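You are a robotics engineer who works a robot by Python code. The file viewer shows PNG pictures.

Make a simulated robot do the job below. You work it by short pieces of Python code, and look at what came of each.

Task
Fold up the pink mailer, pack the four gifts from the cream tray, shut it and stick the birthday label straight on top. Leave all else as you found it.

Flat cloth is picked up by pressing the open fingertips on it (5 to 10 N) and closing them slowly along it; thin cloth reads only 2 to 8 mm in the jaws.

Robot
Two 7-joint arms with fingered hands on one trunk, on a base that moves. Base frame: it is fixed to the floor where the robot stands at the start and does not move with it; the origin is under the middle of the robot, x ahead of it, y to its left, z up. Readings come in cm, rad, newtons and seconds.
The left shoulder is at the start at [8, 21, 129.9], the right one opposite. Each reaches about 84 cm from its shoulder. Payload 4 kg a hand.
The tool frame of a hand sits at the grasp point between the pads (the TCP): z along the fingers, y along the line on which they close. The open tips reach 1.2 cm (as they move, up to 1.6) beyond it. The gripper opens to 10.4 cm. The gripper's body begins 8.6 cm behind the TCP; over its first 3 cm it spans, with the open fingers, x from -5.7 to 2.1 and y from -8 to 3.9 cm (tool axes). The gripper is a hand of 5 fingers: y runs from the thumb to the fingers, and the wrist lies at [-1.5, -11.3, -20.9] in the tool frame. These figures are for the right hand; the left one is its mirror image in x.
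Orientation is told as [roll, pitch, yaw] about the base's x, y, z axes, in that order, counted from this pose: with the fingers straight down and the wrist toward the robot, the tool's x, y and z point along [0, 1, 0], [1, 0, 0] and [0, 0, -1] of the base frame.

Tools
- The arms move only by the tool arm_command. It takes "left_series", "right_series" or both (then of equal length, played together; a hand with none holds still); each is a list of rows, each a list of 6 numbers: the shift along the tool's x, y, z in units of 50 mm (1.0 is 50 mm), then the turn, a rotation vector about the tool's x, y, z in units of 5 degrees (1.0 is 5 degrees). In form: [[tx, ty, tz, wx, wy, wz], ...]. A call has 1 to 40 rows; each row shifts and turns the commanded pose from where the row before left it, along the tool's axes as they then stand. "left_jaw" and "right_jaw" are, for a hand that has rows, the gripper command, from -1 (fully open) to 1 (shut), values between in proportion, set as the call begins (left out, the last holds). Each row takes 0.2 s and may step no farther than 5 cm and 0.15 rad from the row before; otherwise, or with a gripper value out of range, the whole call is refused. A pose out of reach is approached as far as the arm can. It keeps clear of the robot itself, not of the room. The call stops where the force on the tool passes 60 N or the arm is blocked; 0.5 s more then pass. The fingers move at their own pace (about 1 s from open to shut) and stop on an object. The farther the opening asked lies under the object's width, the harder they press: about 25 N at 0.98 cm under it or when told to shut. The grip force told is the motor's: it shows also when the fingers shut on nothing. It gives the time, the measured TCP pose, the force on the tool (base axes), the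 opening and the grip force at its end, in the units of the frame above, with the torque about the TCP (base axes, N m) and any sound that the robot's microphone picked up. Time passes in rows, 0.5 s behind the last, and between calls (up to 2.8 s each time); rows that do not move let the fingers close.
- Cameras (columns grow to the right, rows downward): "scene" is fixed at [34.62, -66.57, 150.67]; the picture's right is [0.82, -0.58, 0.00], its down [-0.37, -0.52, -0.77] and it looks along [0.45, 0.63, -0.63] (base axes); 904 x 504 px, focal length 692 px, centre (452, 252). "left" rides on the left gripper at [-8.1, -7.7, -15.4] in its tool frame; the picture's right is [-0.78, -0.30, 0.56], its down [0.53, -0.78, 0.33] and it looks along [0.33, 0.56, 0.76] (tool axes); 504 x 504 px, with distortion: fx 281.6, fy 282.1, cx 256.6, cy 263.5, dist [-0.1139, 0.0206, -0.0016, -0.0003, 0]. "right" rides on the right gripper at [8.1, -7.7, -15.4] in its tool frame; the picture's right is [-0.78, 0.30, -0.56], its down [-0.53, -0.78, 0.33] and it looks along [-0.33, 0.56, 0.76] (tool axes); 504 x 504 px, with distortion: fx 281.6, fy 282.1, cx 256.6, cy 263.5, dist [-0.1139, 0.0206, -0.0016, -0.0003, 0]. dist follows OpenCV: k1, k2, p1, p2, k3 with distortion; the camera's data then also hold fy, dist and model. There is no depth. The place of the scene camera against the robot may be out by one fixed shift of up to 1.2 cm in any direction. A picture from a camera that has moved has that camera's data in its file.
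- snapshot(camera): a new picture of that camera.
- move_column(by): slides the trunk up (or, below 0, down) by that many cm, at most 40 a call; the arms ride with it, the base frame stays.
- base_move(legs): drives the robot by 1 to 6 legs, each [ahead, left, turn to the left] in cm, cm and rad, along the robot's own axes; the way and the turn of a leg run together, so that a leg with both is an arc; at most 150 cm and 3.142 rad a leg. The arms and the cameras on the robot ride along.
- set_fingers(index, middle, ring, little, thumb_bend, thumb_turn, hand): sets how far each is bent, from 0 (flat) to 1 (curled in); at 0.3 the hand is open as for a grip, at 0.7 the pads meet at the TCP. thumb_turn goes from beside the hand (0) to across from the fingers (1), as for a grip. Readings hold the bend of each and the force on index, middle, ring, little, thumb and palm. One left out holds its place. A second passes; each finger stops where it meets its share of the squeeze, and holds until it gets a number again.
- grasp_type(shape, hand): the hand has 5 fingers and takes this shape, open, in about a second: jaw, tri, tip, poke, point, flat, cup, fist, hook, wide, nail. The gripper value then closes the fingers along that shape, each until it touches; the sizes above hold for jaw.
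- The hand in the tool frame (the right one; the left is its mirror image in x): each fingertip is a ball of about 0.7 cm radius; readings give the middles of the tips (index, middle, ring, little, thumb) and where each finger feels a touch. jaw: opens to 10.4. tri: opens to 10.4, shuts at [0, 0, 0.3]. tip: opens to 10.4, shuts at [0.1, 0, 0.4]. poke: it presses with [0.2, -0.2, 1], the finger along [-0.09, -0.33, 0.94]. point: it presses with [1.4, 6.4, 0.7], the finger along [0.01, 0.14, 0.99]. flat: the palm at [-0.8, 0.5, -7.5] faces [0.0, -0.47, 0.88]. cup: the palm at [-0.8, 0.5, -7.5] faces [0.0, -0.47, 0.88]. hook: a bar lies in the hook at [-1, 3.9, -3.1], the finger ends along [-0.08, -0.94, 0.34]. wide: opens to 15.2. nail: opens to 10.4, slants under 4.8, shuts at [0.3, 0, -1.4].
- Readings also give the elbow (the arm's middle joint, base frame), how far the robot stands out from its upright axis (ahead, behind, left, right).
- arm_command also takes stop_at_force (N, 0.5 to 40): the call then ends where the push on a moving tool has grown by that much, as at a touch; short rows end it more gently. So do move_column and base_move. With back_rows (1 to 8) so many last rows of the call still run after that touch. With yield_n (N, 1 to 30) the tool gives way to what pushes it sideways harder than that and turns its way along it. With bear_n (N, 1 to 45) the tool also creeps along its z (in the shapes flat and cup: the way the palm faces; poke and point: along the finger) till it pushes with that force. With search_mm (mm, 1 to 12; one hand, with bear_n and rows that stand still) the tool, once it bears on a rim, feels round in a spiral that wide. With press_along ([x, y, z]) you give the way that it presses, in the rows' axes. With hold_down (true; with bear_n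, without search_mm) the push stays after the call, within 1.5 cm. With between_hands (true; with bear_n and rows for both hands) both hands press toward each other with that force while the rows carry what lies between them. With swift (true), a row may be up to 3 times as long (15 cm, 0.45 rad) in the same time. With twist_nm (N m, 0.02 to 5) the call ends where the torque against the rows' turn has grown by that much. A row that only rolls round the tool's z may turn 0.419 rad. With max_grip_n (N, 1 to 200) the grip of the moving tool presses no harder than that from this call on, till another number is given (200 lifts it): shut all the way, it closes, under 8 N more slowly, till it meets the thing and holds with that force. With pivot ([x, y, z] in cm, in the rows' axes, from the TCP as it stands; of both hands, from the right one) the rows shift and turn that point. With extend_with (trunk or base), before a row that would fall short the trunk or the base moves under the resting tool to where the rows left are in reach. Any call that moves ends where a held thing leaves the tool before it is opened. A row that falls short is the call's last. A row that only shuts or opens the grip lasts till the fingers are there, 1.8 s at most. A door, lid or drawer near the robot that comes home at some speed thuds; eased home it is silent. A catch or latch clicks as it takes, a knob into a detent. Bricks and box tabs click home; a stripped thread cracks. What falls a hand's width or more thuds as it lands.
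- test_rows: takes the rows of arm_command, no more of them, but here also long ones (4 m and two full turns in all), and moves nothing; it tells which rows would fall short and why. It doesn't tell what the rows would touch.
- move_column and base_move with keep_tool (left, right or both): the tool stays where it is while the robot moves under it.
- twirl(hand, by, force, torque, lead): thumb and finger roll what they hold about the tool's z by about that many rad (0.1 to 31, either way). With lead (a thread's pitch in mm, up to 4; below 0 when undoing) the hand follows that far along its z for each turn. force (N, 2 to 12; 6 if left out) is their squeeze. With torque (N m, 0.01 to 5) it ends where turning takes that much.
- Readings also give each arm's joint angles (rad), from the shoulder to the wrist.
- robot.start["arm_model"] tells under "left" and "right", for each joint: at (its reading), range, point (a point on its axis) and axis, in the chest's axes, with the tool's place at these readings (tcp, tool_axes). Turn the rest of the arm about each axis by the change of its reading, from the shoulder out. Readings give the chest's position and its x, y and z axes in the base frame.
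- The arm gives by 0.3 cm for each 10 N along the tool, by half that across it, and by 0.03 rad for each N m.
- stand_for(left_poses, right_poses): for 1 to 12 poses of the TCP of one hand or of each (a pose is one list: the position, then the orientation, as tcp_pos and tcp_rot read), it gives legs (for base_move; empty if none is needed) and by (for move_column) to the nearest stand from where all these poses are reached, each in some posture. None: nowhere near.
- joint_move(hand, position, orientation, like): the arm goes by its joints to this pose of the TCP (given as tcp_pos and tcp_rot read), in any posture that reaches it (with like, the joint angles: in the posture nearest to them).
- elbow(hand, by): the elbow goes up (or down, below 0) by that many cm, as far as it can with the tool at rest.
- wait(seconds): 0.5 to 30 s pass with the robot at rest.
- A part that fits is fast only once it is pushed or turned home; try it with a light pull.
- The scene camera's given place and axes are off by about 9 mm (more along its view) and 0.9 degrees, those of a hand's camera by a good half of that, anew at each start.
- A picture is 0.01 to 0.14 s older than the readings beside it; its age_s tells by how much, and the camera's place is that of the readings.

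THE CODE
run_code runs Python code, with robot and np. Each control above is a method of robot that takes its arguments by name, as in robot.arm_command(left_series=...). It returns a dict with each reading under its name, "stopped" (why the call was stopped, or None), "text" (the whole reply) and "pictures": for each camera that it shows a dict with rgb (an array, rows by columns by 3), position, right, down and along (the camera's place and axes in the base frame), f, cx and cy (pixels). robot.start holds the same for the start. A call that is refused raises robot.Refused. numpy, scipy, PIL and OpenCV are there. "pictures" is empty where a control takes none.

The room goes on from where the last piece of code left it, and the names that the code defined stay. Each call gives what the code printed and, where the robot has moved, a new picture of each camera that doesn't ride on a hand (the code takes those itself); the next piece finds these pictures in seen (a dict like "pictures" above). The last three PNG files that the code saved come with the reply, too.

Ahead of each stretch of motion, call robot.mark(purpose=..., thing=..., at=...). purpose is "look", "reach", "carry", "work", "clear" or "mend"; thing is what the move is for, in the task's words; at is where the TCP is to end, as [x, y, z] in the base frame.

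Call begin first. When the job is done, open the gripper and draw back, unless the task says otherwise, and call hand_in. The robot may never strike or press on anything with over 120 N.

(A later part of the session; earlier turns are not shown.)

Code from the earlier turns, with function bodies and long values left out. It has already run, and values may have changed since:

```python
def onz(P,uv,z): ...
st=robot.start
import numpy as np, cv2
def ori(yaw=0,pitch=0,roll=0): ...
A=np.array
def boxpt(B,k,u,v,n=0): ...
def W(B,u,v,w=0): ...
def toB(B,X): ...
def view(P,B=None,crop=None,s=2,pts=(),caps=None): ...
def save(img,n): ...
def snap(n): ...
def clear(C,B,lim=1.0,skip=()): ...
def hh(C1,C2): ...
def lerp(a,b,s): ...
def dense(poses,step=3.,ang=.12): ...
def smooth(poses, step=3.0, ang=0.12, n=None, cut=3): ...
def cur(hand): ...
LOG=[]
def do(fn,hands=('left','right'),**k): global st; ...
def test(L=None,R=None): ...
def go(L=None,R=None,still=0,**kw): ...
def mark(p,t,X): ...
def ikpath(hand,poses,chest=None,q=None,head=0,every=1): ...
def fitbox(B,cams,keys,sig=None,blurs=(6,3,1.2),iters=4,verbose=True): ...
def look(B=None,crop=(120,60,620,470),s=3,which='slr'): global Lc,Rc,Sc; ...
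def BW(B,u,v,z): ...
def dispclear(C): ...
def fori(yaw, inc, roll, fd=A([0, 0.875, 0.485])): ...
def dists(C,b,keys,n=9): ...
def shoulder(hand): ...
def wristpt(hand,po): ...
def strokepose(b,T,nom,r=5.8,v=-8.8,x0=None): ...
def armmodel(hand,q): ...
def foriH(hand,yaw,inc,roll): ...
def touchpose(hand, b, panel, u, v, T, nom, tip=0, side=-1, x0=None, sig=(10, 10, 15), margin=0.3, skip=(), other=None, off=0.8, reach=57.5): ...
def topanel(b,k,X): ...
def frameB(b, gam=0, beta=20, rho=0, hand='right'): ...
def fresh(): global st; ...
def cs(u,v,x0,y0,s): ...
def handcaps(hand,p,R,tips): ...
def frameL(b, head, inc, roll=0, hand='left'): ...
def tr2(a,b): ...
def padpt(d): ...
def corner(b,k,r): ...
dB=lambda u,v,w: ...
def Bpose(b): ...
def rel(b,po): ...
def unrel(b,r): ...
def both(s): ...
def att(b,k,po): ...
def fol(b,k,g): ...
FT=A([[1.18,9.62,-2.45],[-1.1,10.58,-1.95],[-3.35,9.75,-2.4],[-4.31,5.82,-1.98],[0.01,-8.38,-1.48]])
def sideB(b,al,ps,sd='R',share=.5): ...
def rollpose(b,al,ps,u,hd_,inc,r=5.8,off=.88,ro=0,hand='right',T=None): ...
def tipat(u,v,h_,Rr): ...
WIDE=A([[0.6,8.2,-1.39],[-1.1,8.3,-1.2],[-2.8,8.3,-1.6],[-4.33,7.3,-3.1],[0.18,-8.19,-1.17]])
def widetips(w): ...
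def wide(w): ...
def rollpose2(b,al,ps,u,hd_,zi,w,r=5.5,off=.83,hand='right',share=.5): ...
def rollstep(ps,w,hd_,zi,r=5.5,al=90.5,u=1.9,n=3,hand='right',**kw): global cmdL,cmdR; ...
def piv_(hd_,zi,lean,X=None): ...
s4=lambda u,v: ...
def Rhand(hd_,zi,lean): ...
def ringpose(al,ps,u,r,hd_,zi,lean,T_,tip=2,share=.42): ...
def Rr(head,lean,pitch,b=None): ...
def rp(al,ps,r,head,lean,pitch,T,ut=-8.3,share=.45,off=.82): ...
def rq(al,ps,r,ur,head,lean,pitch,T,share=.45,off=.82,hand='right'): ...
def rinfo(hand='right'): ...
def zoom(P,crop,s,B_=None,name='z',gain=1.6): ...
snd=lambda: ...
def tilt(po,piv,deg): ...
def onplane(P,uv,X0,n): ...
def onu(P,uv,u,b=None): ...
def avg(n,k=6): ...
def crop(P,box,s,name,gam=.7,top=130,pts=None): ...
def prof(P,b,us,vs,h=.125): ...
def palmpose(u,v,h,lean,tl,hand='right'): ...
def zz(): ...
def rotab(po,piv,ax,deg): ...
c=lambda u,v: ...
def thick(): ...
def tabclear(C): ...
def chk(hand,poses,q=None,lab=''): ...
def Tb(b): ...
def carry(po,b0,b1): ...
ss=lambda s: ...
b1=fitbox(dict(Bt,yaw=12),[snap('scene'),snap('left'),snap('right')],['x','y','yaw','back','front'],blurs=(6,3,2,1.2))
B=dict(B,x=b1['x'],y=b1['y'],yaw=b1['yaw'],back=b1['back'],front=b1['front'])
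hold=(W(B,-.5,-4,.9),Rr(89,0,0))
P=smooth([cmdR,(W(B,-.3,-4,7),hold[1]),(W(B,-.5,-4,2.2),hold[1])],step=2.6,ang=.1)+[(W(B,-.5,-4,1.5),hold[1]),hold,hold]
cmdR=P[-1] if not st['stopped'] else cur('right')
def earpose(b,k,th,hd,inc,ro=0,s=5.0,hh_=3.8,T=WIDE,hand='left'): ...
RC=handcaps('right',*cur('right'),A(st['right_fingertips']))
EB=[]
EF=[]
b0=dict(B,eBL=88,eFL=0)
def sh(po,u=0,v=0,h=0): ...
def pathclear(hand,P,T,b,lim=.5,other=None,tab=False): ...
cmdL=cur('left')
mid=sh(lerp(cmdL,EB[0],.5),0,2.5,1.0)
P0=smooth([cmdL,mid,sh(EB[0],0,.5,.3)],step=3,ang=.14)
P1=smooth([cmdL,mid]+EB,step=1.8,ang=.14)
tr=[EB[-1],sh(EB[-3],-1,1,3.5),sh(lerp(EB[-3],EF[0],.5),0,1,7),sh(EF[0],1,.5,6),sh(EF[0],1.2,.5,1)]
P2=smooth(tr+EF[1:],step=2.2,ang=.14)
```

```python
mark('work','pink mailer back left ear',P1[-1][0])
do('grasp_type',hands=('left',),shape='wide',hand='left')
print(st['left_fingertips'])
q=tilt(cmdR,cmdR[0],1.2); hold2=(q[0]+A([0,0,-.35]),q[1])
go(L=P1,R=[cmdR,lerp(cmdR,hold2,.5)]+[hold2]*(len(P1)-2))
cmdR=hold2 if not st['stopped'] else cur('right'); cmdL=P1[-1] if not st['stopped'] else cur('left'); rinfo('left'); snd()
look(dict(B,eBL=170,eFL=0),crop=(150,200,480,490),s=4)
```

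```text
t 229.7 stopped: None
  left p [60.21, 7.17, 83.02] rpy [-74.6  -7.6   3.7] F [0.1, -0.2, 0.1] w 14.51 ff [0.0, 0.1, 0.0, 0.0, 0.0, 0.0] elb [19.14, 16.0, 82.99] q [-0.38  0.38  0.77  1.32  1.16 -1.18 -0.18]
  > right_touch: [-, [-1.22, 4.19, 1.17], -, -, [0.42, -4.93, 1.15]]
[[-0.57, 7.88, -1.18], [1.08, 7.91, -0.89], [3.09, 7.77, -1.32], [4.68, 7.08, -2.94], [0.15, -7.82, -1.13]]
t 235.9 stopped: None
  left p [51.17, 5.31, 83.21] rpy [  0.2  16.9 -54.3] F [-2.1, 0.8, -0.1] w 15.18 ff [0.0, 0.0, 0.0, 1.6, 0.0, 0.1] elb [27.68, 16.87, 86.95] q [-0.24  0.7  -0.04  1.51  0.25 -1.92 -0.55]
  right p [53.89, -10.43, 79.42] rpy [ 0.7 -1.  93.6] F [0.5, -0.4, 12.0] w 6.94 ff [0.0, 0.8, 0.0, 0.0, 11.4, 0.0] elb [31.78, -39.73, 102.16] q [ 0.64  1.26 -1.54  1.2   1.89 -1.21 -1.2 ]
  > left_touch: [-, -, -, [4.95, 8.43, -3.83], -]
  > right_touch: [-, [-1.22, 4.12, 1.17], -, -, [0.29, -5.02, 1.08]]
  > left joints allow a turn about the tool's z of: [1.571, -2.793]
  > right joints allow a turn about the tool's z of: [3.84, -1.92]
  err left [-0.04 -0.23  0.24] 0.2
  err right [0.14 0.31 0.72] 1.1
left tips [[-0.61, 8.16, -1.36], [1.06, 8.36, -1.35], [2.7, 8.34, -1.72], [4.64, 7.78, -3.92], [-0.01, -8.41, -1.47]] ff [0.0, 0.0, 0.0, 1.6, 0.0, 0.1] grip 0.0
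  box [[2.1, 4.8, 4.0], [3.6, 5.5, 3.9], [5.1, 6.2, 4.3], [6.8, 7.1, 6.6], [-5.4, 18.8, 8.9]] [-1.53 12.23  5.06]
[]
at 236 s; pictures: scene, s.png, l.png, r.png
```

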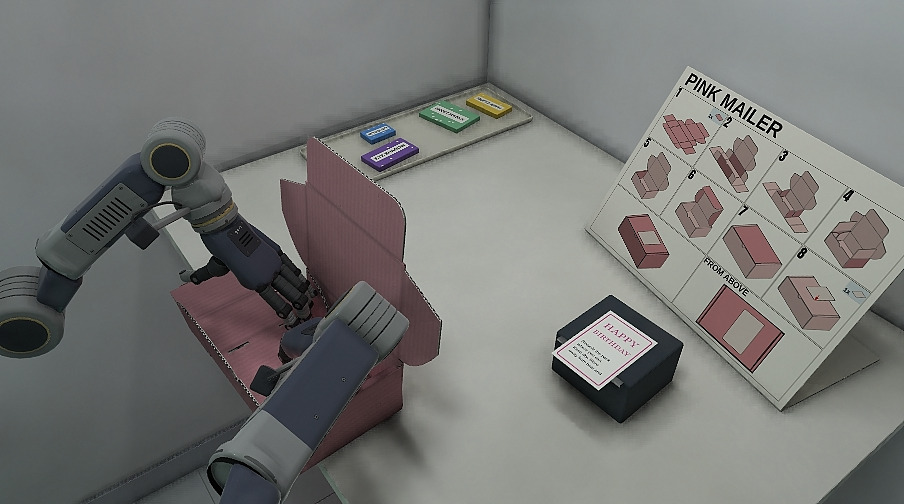

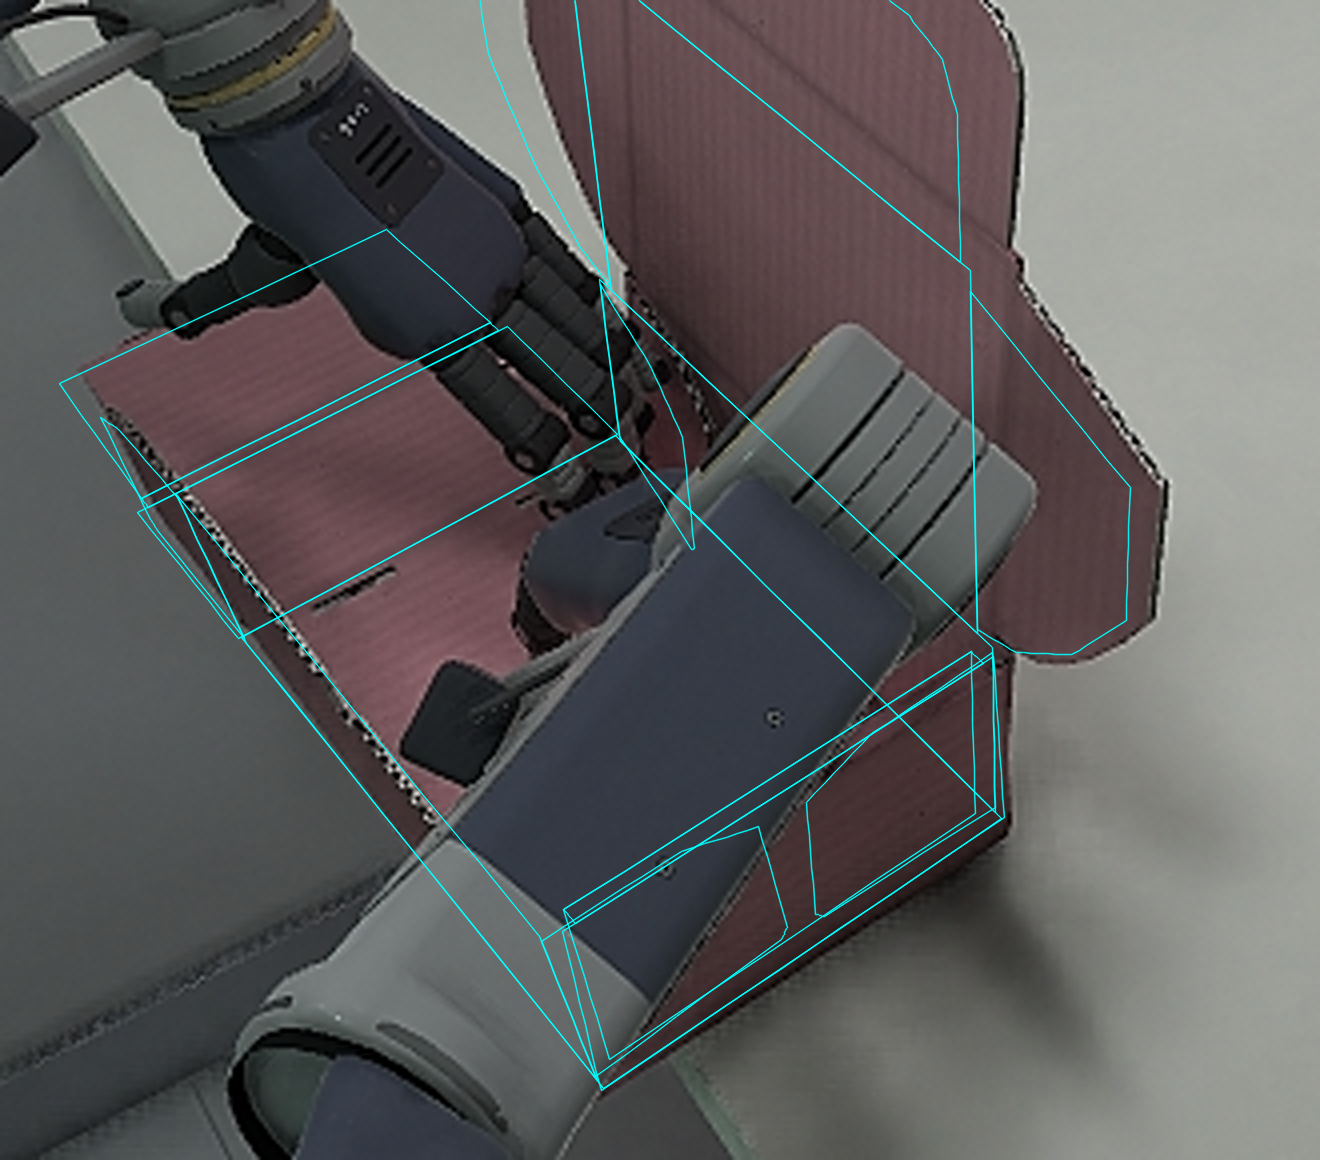

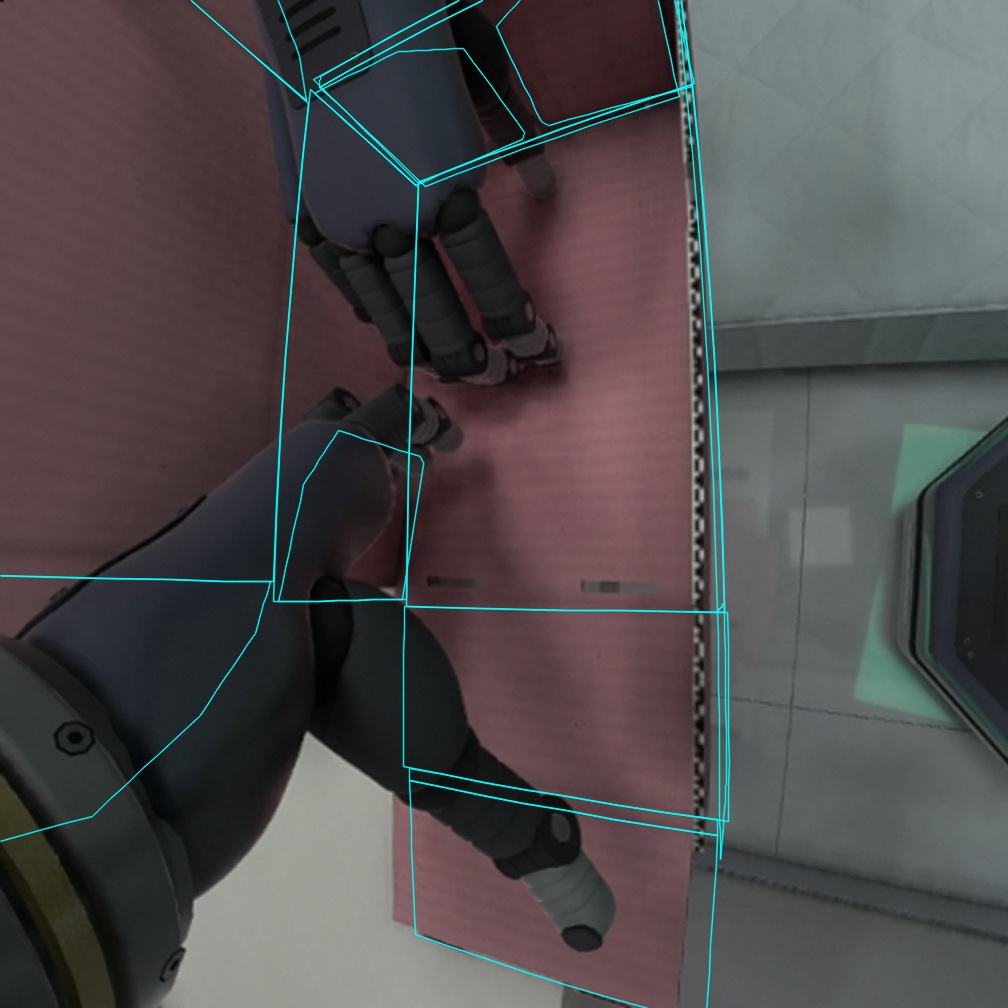

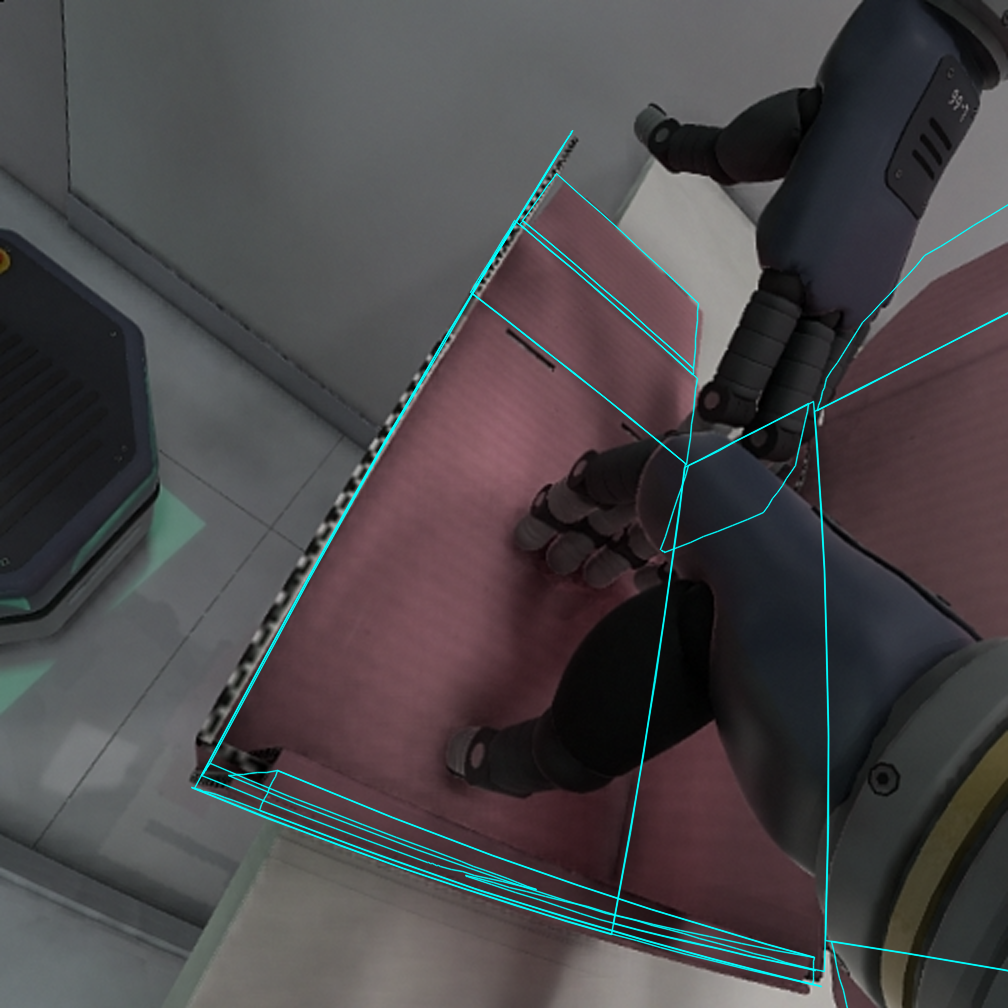

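```python
cams=[snap('scene'),snap('left'),snap('right')]
b1=fitbox(dict(B,x=B['x']+.4,y=B['y']-.4,yaw=4.3,back=85.5,eBL=163,eFL=0),cams,['x','y','yaw','back','front'],blurs=(4,2,1.2))
B=dict(B,x=b1['x'],y=b1['y'],yaw=b1['yaw'],back=b1['back'],front=b1['front'])
pm,Rm=cur('left'); X=pm+Rm@A(st['left_touch'][3]); print('touch',toB(B,X))
for th in (155,160,165,170): print(th,np.round(topanel(dict(B,eBL=th),'eBL',X),2))
save(view(cams[0],dict(B,eBL=163),crop=(270,240,370,340),s=9),'s.png')
```

```text
fit {'x': (54.68, 0.03), 'y': (-6.7, 0.02), 'yaw': (3.82, 0.07), 'back': (86.43, 0.15), 'front': (81.27, 0.24)} res 758.8
touch [6.34 7.03 6.29]
155 [13.61 15.5   0.43]
160 [13.61 15.52  0.05]
165 [13.61 15.51 -0.33]
170 [13.61 15.46 -0.71]
at 236 s; pictures: s.png
```

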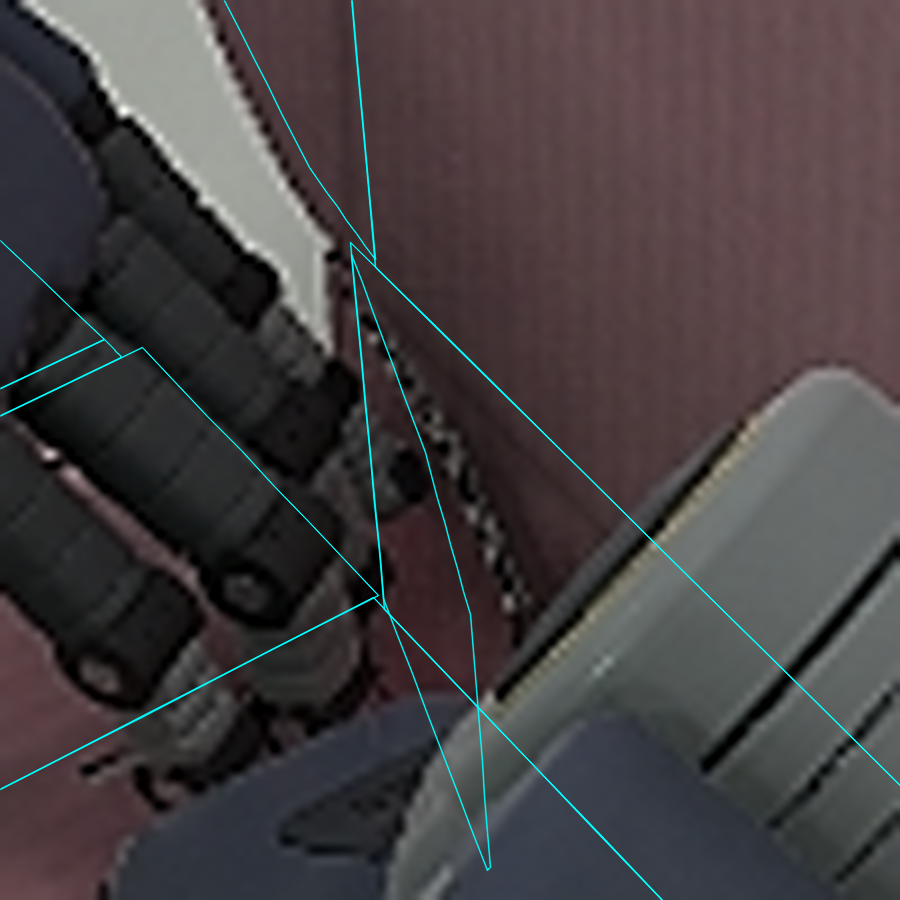

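```python
B=dict(B,x=54.5,y=-6.75,yaw=4.1,front=83.5,back=86)
WL=A(st['left_fingertips'])*[-1,1,1]; WL[:,0]=A(st['left_fingertips'])[:,0]*-1
b0=dict(B,eBL=88,eFL=0); EF=[]
for th,hd,inc in [(-14,-88,38),(15,-88,38),(45,-88,38),(75,-88,38),(105,-90,38),(135,-92,40),(155,-94,42),(171,-96,44)]:
    bb,po=earpose(b0,'eFL',th,hd,inc,T=WL); EF.append(po)
tr=[cmdL,sh(cmdL,-1.8,1.8,3.5),sh(lerp(cmdL,EF[0],.5),0,1,7.5),sh(EF[0],.3,.5,6),sh(EF[0],.3,.5,1)]
P2=smooth(tr+EF[1:],step=2.0,ang=.14)
print(len(P2),pathclear('left',smooth(tr,step=1.5),WL,dict(B,eBL=170,eFL=0),1.0)); test(L=P2)
hold3=tilt(cmdR,cmdR[0],-2.0); hold3=(hold3[0]+A([0,0,-.1]),hold3[1])
mark('work','pink mailer front left ear',P2[-1][0])
go(L=P2,R=[cmdR,lerp(cmdR,hold3,.5)]+[hold3]*(len(P2)-2))
cmdR=hold3 if not st['stopped'] else cur('right'); cmdL=P2[-1] if not st['stopped'] else cur('left'); rinfo('left'); snd()
look(dict(B,eBL=88,eFL=170),crop=(150,200,480,490),s=4)
```

```text
25 {'eBL': (0.35, 'lit3', 0)}
TEST: every row is in reach
left fingertips at the last pose, as now bent (base frame): [[47.9, -1.0, 82.3], [49.6, -1.2, 82.2], [51.2, -1.3, 82.5], [53.1, -1.4, 84.8], [48.9, 15.0, 86.6]]
t 241.2 stopped: None
  left p [48.7, 7.46, 83.08] rpy [  0.3  15.  -91.3] F [0.9, -0.3, -1.2] w 15.18 ff [0.8, 0.0, 0.0, 0.1, 0.1, 0.1] elb [31.87, 34.14, 95.47] q [ 0.48  1.03 -1.12  1.52  1.23 -1.64 -0.74]
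  right p [53.88, -10.38, 79.38] rpy [ 0.4 -0.3 93.6] F [0.0, -0.6, 16.8] w 6.93 ff [4.2, 6.9, 0.1, 0.1, 4.3, 0.0] elb [31.89, -39.96, 102.4] q [ 0.64  1.28 -1.56  1.21  1.89 -1.19 -1.19]
  > left_touch: [[-1.31, 8.14, -2.93], -, -, -, -]
  > right_touch: [[0.99, 4.49, 1.21], [-1.12, 4.1, 1.16], -, -, [0.42, -4.88, 1.09]]
  > left joints allow a turn about the tool's z of: [2.269, -1.745]
  > right joints allow a turn about the tool's z of: [3.84, -1.92]
  err left [0.03 0.1  0.17] 0.6
  err right [0.13 0.36 0.78] 1.5
left tips [[-0.69, 8.39, -1.55], [1.04, 8.33, -1.4], [2.7, 8.34, -1.72], [4.61, 7.72, -3.83], [-0.01, -8.41, -1.47]] ff [0.8, 0.0, 0.0, 0.1, 0.1, 0.1] grip 0.0
  box [[-6.3, 6.2, 4.3], [-4.5, 6.1, 4.1], [-2.9, 5.9, 4.4], [-1.0, 5.7, 6.7], [-4.1, 22.3, 8.5]] [-4.77 14.59  4.93]
[]
at 241 s; pictures: scene, s.png, l.png, r.png
```

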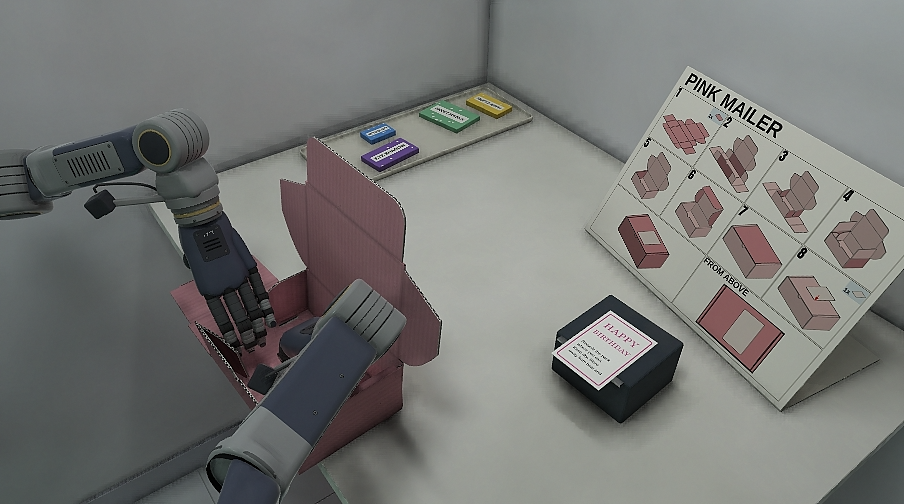

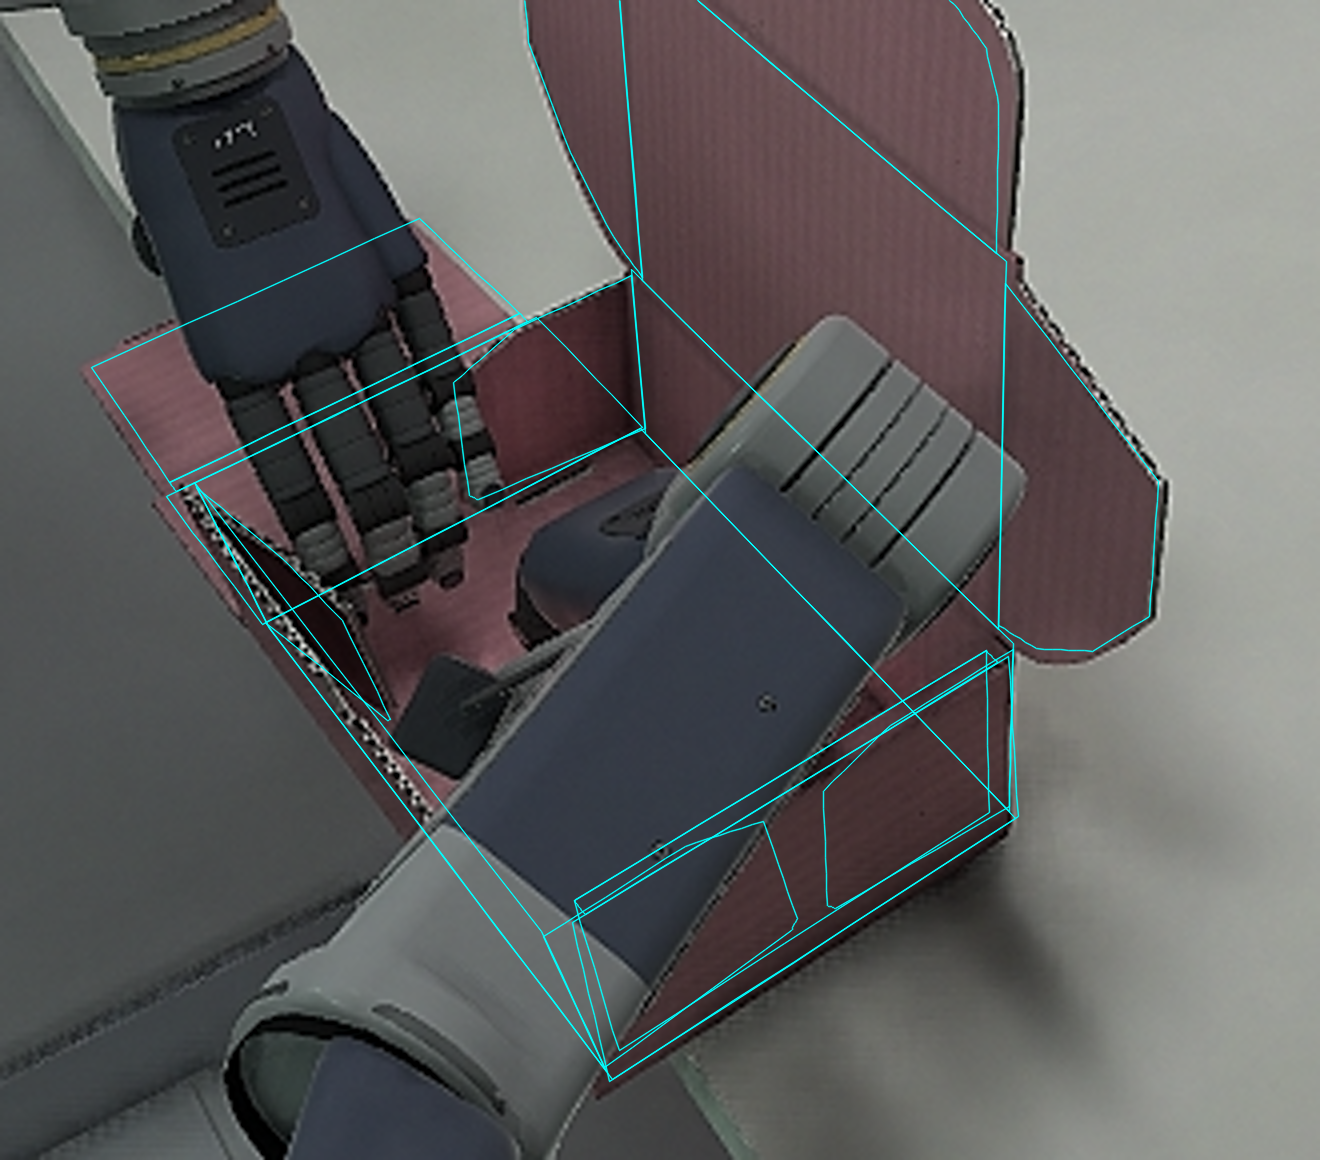

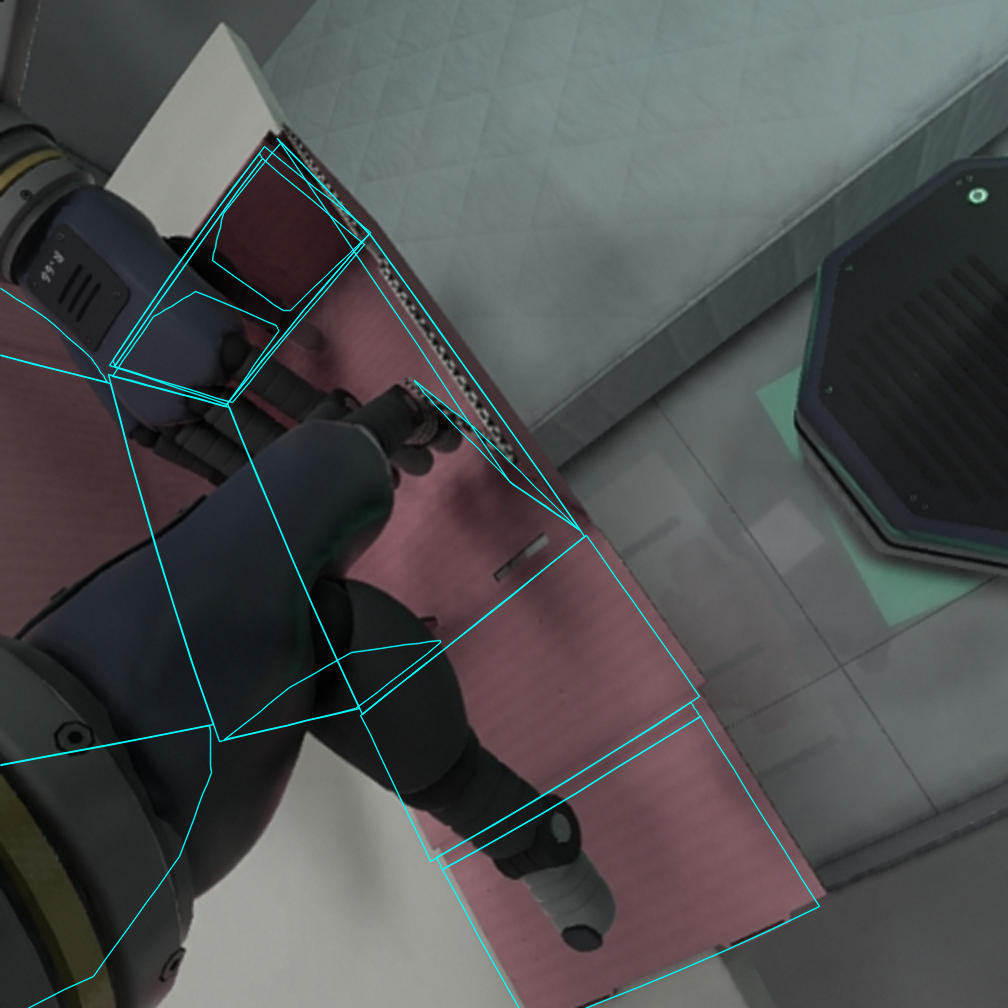

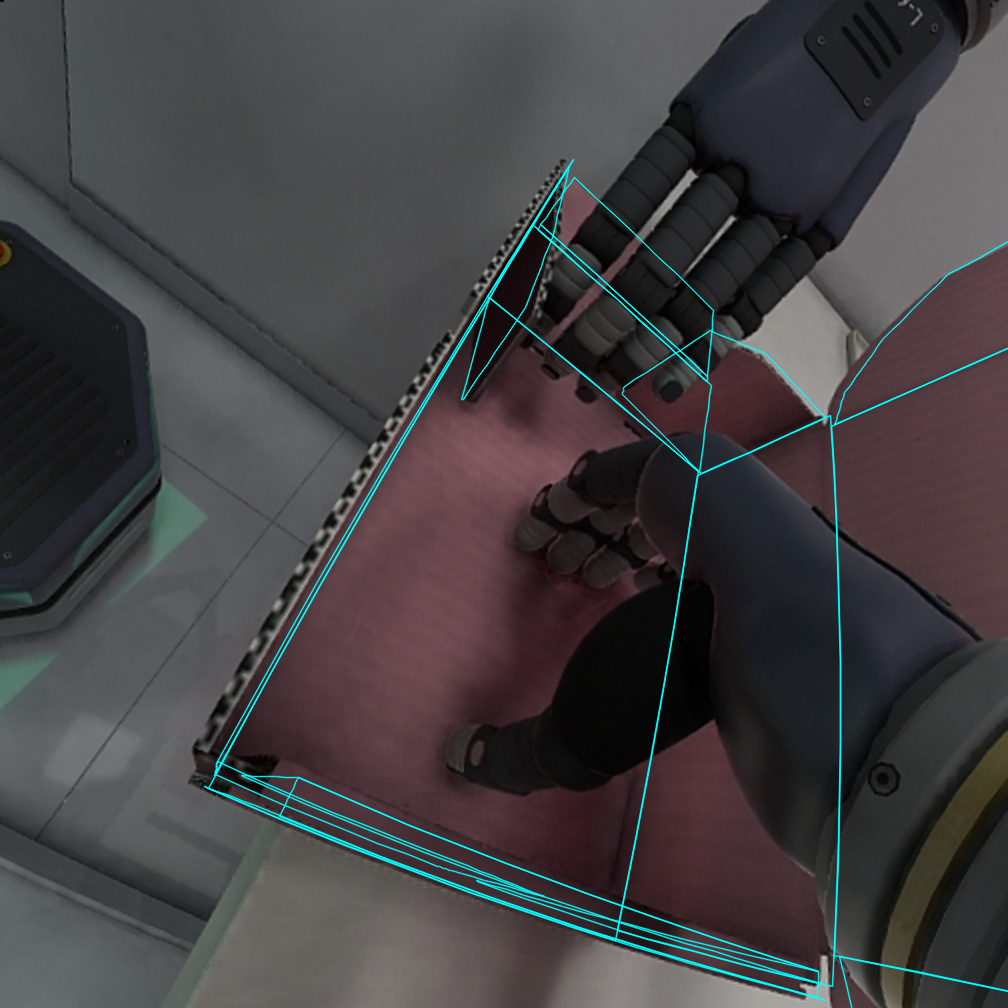

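```python
print([(e[-1]['time_s'],e[-1]['right_bend']) for e in LOG if 152<e[-1]['time_s']<168]); print(st['left_bend'])
cams=[snap('scene'),snap('left'),snap('right')]
b1=fitbox(dict(B,x=54.2,y=-6.9,yaw=4.2,eBL=90,eFL=165),cams,['x','y','yaw','back','front','eFL','eBL'],blurs=(3,2,1.2))
B=dict(B,x=b1['x'],y=b1['y'],yaw=b1['yaw'],back=b1['back'],front=b1['front'],eBL=90,eFL=87)
for u,hd in [(-4,56),(-4.6,56),(-4.6,45),(-4.2,45)]:
    b,po=rollpose(B,0,0,u,hd,-4,off=1.5,hand='left'); C=handcaps('left',*po,FT)
    print(u,hd,np.round(po[0],1),tabclear(C),clear(C,b,1.0),np.round([toB(B,po[0]+po[1]@(t*[-1,1,1])) for t in FT[:4]],1).tolist())
```

```text
[(152.8, [0.0, 0.0, 0.0, 0.3, 0.0, 1.0]), (156.9, [0.0, 0.0, 0.0, 0.3, 0.0, 1.0]), (159.6, [0.02, 0.01, 0.0, 0.3, 0.0, 1.0]), (162.1, [0.0, 0.0, 0.0, 0.3, 0.0, 1.0]), (164.4, [0.0, 0.0, 0.0, 0.3, 0.0, 1.0]), (166.8, [0.14, 0.15, 0.13, 0.0, 0.0, 1.0]), (167.9, [0.23, 0.22, 0.22, 0.16, 0.0, 1.0])]
[0.14, 0.16, 0.13, 0.0, 0.0, 1.0]
fit {'x': (54.15, 0.02), 'y': (-6.87, 0.02), 'yaw': (4.15, 0.07), 'back': (84.93, 0.14), 'front': (85.47, 0.31), 'eFL': (180.88, 0.48), 'eBL': (90.05, 23.69)} res 883.1
-4 56 [42.6 23.9 69.3] (-0.11, 'ring3') [('iL', 'idx2', 0.54), ('table', 'ring3', -0.11)] [[-6.5, 25.3, -1.6], [-4.0, 25.7, -1.5], [-2.7, 27.7, -1.6], [-3.6, 30.8, -4.1]]
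-4.6 56 [42.  23.9 69.3] (0.49, 'ring3') [('iL', 'mid2', 0.68), ('table', 'ring3', 0.49)] [[-7.1, 25.3, -1.6], [-4.6, 25.7, -1.5], [-3.3, 27.7, -1.6], [-4.2, 30.8, -4.1]]
-4.6 45 [41.1 22.7 69.3] (0.92, 'ring3') [('iL', 'mid2', 0.68), ('table', 'ring3', 0.92)] [[-7.0, 24.8, -1.6], [-4.6, 25.7, -1.5], [-3.7, 28.0, -1.6], [-5.2, 30.8, -4.1]]
-4.2 45 [41.5 22.7 69.3] (0.52, 'ring3') [('iL', 'mid2', 0.68), ('table', 'ring3', 0.52)] [[-6.6, 24.8, -1.6], [-4.2, 25.7, -1.5], [-3.3, 28.0, -1.6], [-4.8, 30.8, -4.1]]
at 241 s; pictures: none, as the robot has not moved
```

```python
for e in LOG:
    d=e[-1]
    if 152<d['time_s']<182:
        R=ori(*np.degrees(d['right_tcp_rot'])[::-1]); w=A(d['right_tcp_pos'])+R@A([-1.5,-11.3,-20.9])
        print(d['time_s'],'wr',np.round(w),'elb',d['right_elbow'],'out',d['stands out'],d['right_joint angles'])
print(st['stands out'],st['left_elbow'])
for al,ps,u,hd,inc in [(0,0,-4.6,40,-4),(30,0,-3,45,-5),(60,0,-1,52,-7),(89,0,1,60,-10),(90,50,1.5,62,1)]:
    b,po=rollpose(B,al,ps,u,hd,inc,hand='left'); print(al,np.round(wristpt('left',po)),clear(handcaps('left',*po,FT),b,.3))
S_=snap('scene')
for uv in [(160,172),(140,176)]: print(onz(S_,uv,78.0))
```

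```text
152.8 wr [ 42. -36.  86.] elb [11.88, -39.43, 87.49] out [66.5, 27.0, 35.4, 46.0] [1.379, 0.661, -1.557, 1.41, 2.19, -0.831, -0.15]
156.9 wr [ 28. -48.  81.] elb [1.57, -45.26, 95.85] out [66.1, 27.0, 35.5, 52.6] [1.841, 1.002, -2.098, 1.381, 2.536, -0.862, -1.972]
159.6 wr [ 32. -46.  90.] elb [3.03, -47.38, 98.82] out [66.1, 27.0, 35.5, 53.7] [1.759, 1.115, -1.951, 1.58, 2.581, -0.852, -1.782]
162.1 wr [ 39. -38.  94.] elb [10.39, -47.38, 96.87] out [66.1, 27.0, 35.5, 54.5] [1.494, 1.058, -1.782, 1.658, 2.41, -0.721, -1.517]
164.4 wr [ 42. -34.  97.] elb [16.35, -49.29, 102.97] out [66.0, 27.0, 35.5, 56.2] [1.281, 1.265, -1.824, 1.689, 2.337, -0.593, -1.297]
166.8 wr [ 50. -30. 101.] elb [25.54, -46.39, 108.62] out [65.9, 27.0, 35.5, 53.2] [0.96, 1.471, -1.813, 1.471, 2.347, -0.813, -1.243]
167.9 wr [ 51. -29. 102.] elb [26.83, -45.72, 109.0] out [65.9, 27.0, 35.5, 52.5] [0.911, 1.485, -1.808, 1.436, 2.34, -0.841, -1.237]
172.3 wr [ 33.  -6. 103.] elb [35.46, -35.63, 103.49] out [65.9, 27.0, 35.6, 41.5] [0.456, 1.302, -1.737, 2.019, 0.401, -1.641, 1.47]
173.4 wr [ 33.  -7. 103.] elb [34.29, -36.5, 101.73] out [65.9, 27.0, 35.6, 42.8] [0.513, 1.248, -1.735, 2.03, 0.363, -1.552, 1.51]
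174.5 wr [ 35.  -6. 103.] elb [34.68, -36.15, 102.64] out [65.9, 27.0, 35.6, 42.0] [0.483, 1.257, -1.716, 1.984, 0.351, -1.56, 1.524]
177.2 wr [ 38.  -6. 104.] elb [34.77, -36.34, 102.58] out [65.9, 27.0, 35.7, 42.3] [0.485, 1.278, -1.648, 1.894, 0.546, -1.503, 1.41]
178.7 wr [ 39.  -9. 104.] elb [33.18, -38.32, 102.74] out [65.9, 27.0, 35.7, 44.3] [0.562, 1.281, -1.648, 1.88, 0.644, -1.401, 1.244]
181.1 wr [ 44. -22. 104.] elb [25.7, -46.5, 106.58] out [65.9, 27.0, 35.6, 53.0] [0.951, 1.4, -1.686, 1.792, 1.419, -0.867, -0.148]
[58.8, 27.0, 41.8, 46.7] [31.87, 34.14, 95.47]
0 [25. 36. 81.] [('iL', 'mid2', 0.06)]
30 [28. 36. 88.] [('iL', 'idx3', -0.24)]
60 [33. 34. 92.] [('iL', 'idx3', -0.33)]
89 [38. 30. 93.] [('iL', 'idx3', -0.14)]
90 [40. 25. 97.] [('iL', 'idx3', -0.0)]
[54.78 53.71 78.  ]
[51.34 54.51 78.  ]
at 241 s; pictures: none, as the robot has not moved
```

```python
L_=snap('left'); R_=snap('right')
for uv in [(565,465),(800,275),(1000,120),(830,890),(1000,855)]: print('L',uv,np.round(onz(L_,(uv[0]/2,uv[1]/2),0.),1))
for uv in [(75,195),(360,440)]: print('R',uv,np.round(onz(R_,(uv[0]/2,uv[1]/2),0.),1))
for uv in [(222,22),(105,190)]: print('table',np.round(onz(L_,(uv[0]/2,uv[1]/2),78.),1))
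ch=A(st['chest position'])+[0,-12,0]
for hnd in('left','right'): ikpath(hnd,[cur(hnd)]*3,chest=ch,q=A(st[hnd+'_joint angles']),every=3)
```

```text
L (565, 465) [ 62.2 -33.6   0. ]
L (800, 275) [  8.2 -35.6   0. ]
L (1000, 120) [-31.7 -36.2   0. ]
L (830, 890) [61.  51.4  0. ]
L (1000, 855) [37. 56.  0.]
R (75, 195) [-25.1  52.    0. ]
R (360, 440) [44.3 47.1  0. ]
table [ 50.2 -55.8  78. ]
table [ 70.6 -55.4  78. ]
0 e 0.0 q [ 0.8   1.05 -1.18  1.52  1.34 -1.68 -1.  ] elb [27. 29. 96.] wr [ 50.  13. 106.]
2 e 0.0 q [ 0.8   1.05 -1.18  1.52  1.34 -1.68 -1.  ] elb [27. 29. 96.] wr [ 50.  13. 106.]
0 e 0.0 q [ 0.33  1.28 -1.56  1.11  1.86 -1.06 -1.01] elb [ 37. -44. 103.] wr [ 56. -22. 100.]
2 e 0.0 q [ 0.33  1.28 -1.56  1.11  1.86 -1.06 -1.01] elb [ 37. -44. 103.] wr [ 56. -22. 100.]
at 241 s; pictures: none, as the robot has not moved
```

```python
PS=robot.start['pictures']; print(PS.keys())
crop(L_,(250,0,504,300),4,'l.png',top=170)
crop(PS['right'],(0,0,504,504),2,'r.png',top=200)
crop(PS['left'],(0,0,504,504),2,'s.png',top=200)
print(np.round(L_['position'],1),np.round(PS['right']['position'],1),np.round(PS['left']['position'],1))
```

```text
dict_keys(['scene', 'right', 'left'])
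[ 40.6  10.9 100.4] [ 28.4 -14.8 122. ] [ 47.6  10.8 118.5]
at 241 s; pictures: l.png, r.png, s.png
```

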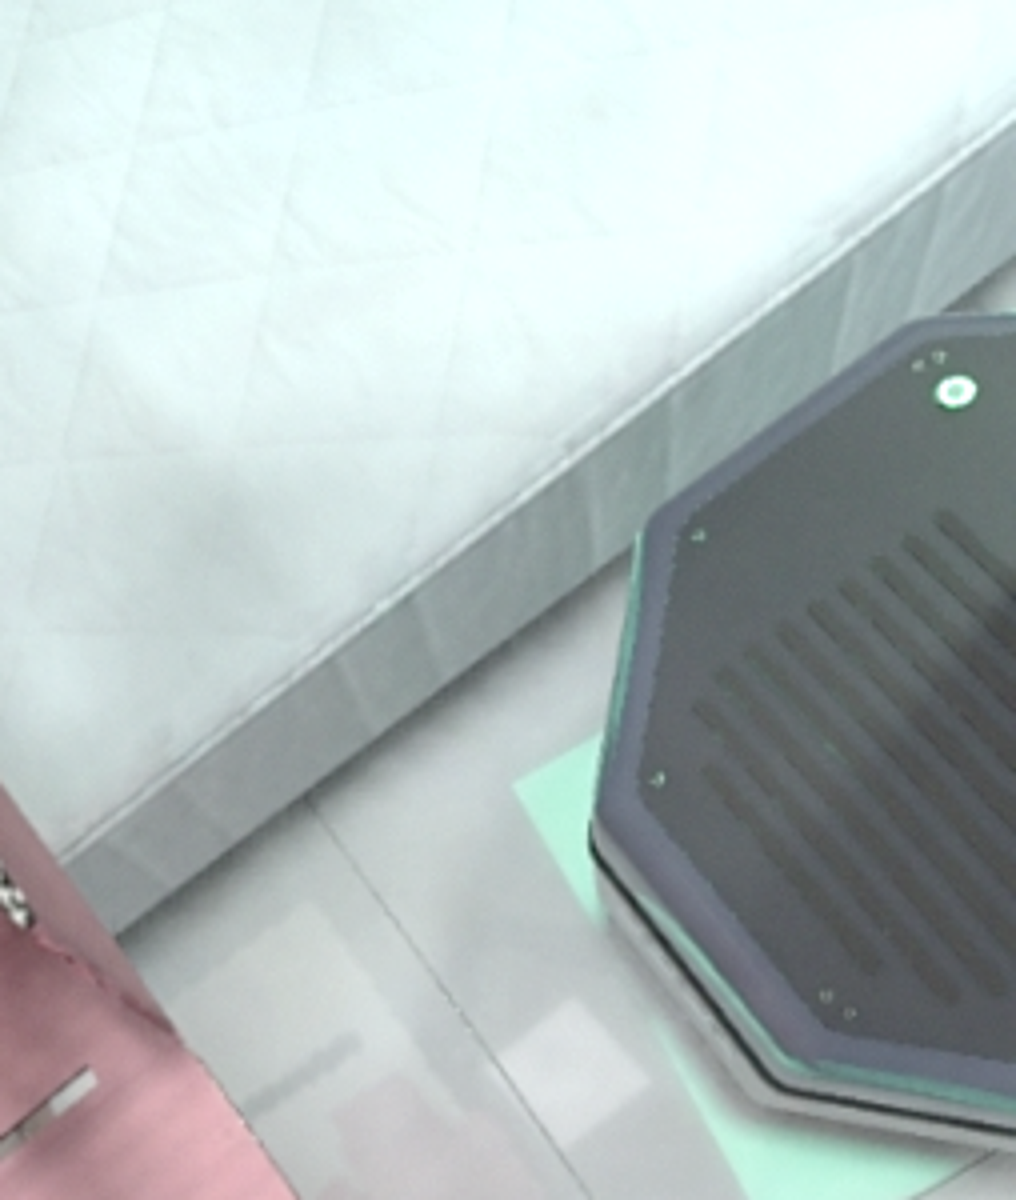

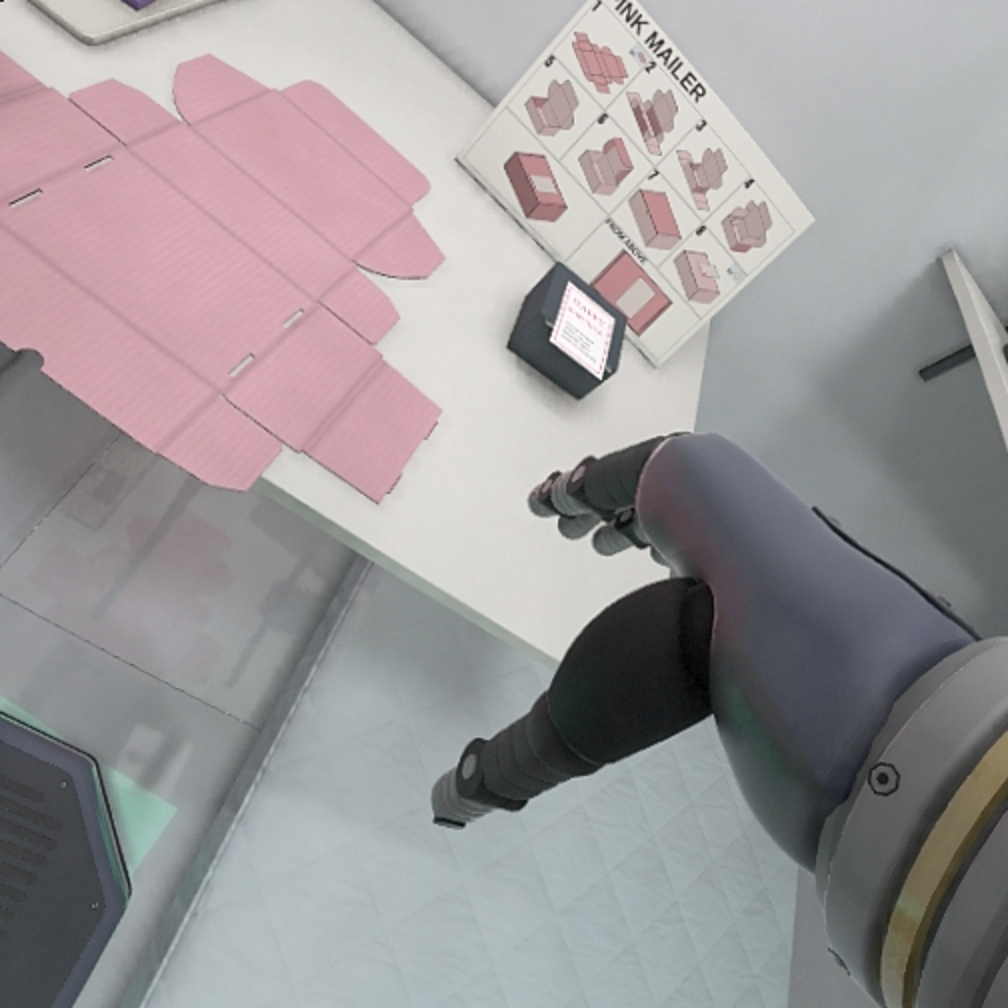

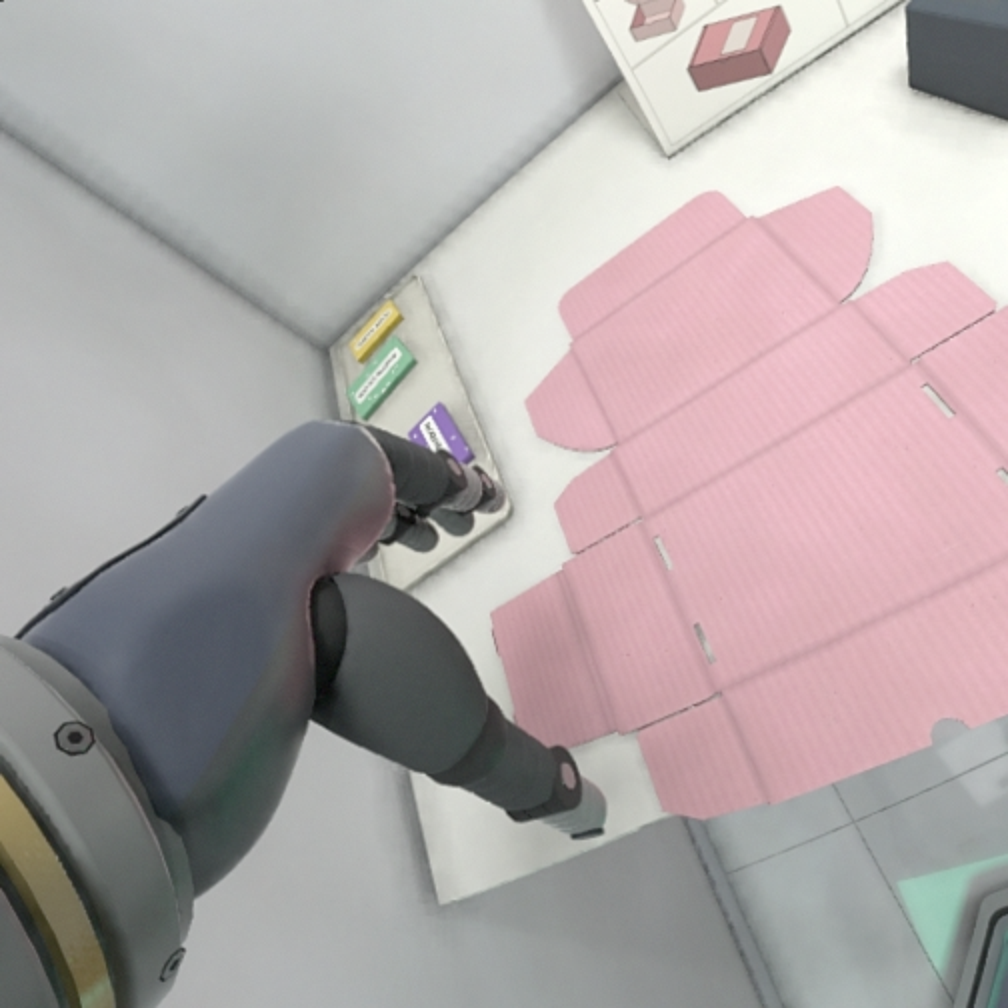

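```python
def lp(d,hand): return (A(d[hand+'_tcp_pos']),ori(*np.degrees(d[hand+'_tcp_rot'])[::-1]))
print(np.round(lp(st,'left')[1]-cur('left')[1],3))
seq=[e[-1] for e in LOG if 152<e[-1]['time_s']<184]
for a,b_ in zip(seq[:-1],seq[1:]):
    print('actual',b_['right_elbow'],end=' pred ')
    P=dense([lp(a,'right'),lp(b_,'right')]); q=A(a['right_joint angles'])
    import io,contextlib
    f=io.StringIO()
    with contextlib.redirect_stdout(f): ikpath('right',P,q=q,every=1000)
    print(f.getvalue().strip().split('\n')[-1])
```

```text
[[-0.  0. -0.]
 [ 0.  0. -0.]
 [ 0.  0.  0.]]
actual [1.57, -45.26, 95.85] pred 13 e 0.03 q [ 1.85  0.98 -2.08  1.37  2.5  -0.88 -1.96] elb [  2. -45.  96.] wr [ 28. -48.  81.]
actual [3.03, -47.38, 98.82] pred 4 e 0.0 q [ 1.76  1.09 -1.93  1.56  2.54 -0.87 -1.76] elb [  3. -47.  98.] wr [ 32. -46.  90.]
actual [10.39, -47.38, 96.87] pred 4 e 0.0 q [ 1.47  1.12 -1.84  1.64  2.55 -0.68 -1.61] elb [ 11. -48.  99.] wr [ 39. -38.  94.]
actual [16.35, -49.29, 102.97] pred 2 e 0.0 q [ 1.27  1.28 -1.84  1.67  2.38 -0.59 -1.33] elb [ 17. -49. 103.] wr [ 42. -34.  97.]
actual [25.54, -46.39, 108.62] pred 4 e 0.0 q [ 0.96  1.45 -1.81  1.45  2.33 -0.83 -1.24] elb [ 26. -47. 108.] wr [ 50. -30. 101.]
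actual [26.83, -45.72, 109.0] pred 1 e 0.0 q [ 0.91  1.48 -1.82  1.43  2.35 -0.84 -1.25] elb [ 27. -46. 109.] wr [ 51. -29. 102.]
actual [35.46, -35.63, 103.49] pred 12 e 0.03 q [ 0.2   0.42 -0.94  2.    2.84  1.67 -2.57] elb [ 21. -25.  84.] wr [ 33.  -6. 103.]
actual [34.29, -36.5, 101.73] pred 1 e 0.0 q [ 0.52  1.19 -1.71  2.01  0.33 -1.55  1.46] elb [ 33. -37. 101.] wr [ 33.  -7. 103.]
actual [34.68, -36.15, 102.64] pred 1 e 0.0 q [ 0.49  1.25 -1.72  1.97  0.35 -1.55  1.52] elb [ 34. -36. 102.] wr [ 34.  -6. 103.]
actual [34.77, -36.34, 102.58] pred 2 e 0.0 q [ 0.49  1.26 -1.64  1.88  0.54 -1.5   1.4 ] elb [ 34. -36. 103.] wr [ 38.  -6. 104.]
actual [33.18, -38.32, 102.74] pred 2 e 0.0 q [ 0.57  1.24 -1.63  1.86  0.63 -1.4   1.21] elb [ 33. -38. 102.] wr [ 39.  -9. 104.]
actual [25.7, -46.5, 106.58] pred 8 e 0.0 q [ 0.95  1.35 -1.66  1.78  1.39 -0.9  -0.16] elb [ 25. -46. 105.] wr [ 44. -22. 104.]
actual [28.76, -43.56, 103.78] pred 5 e 0.0 q [ 0.81  1.31 -1.52  1.3   1.93 -1.24 -1.18] elb [ 29. -43. 104.] wr [ 54. -28. 104.]
at 241 s; pictures: none, as the robot has not moved
```

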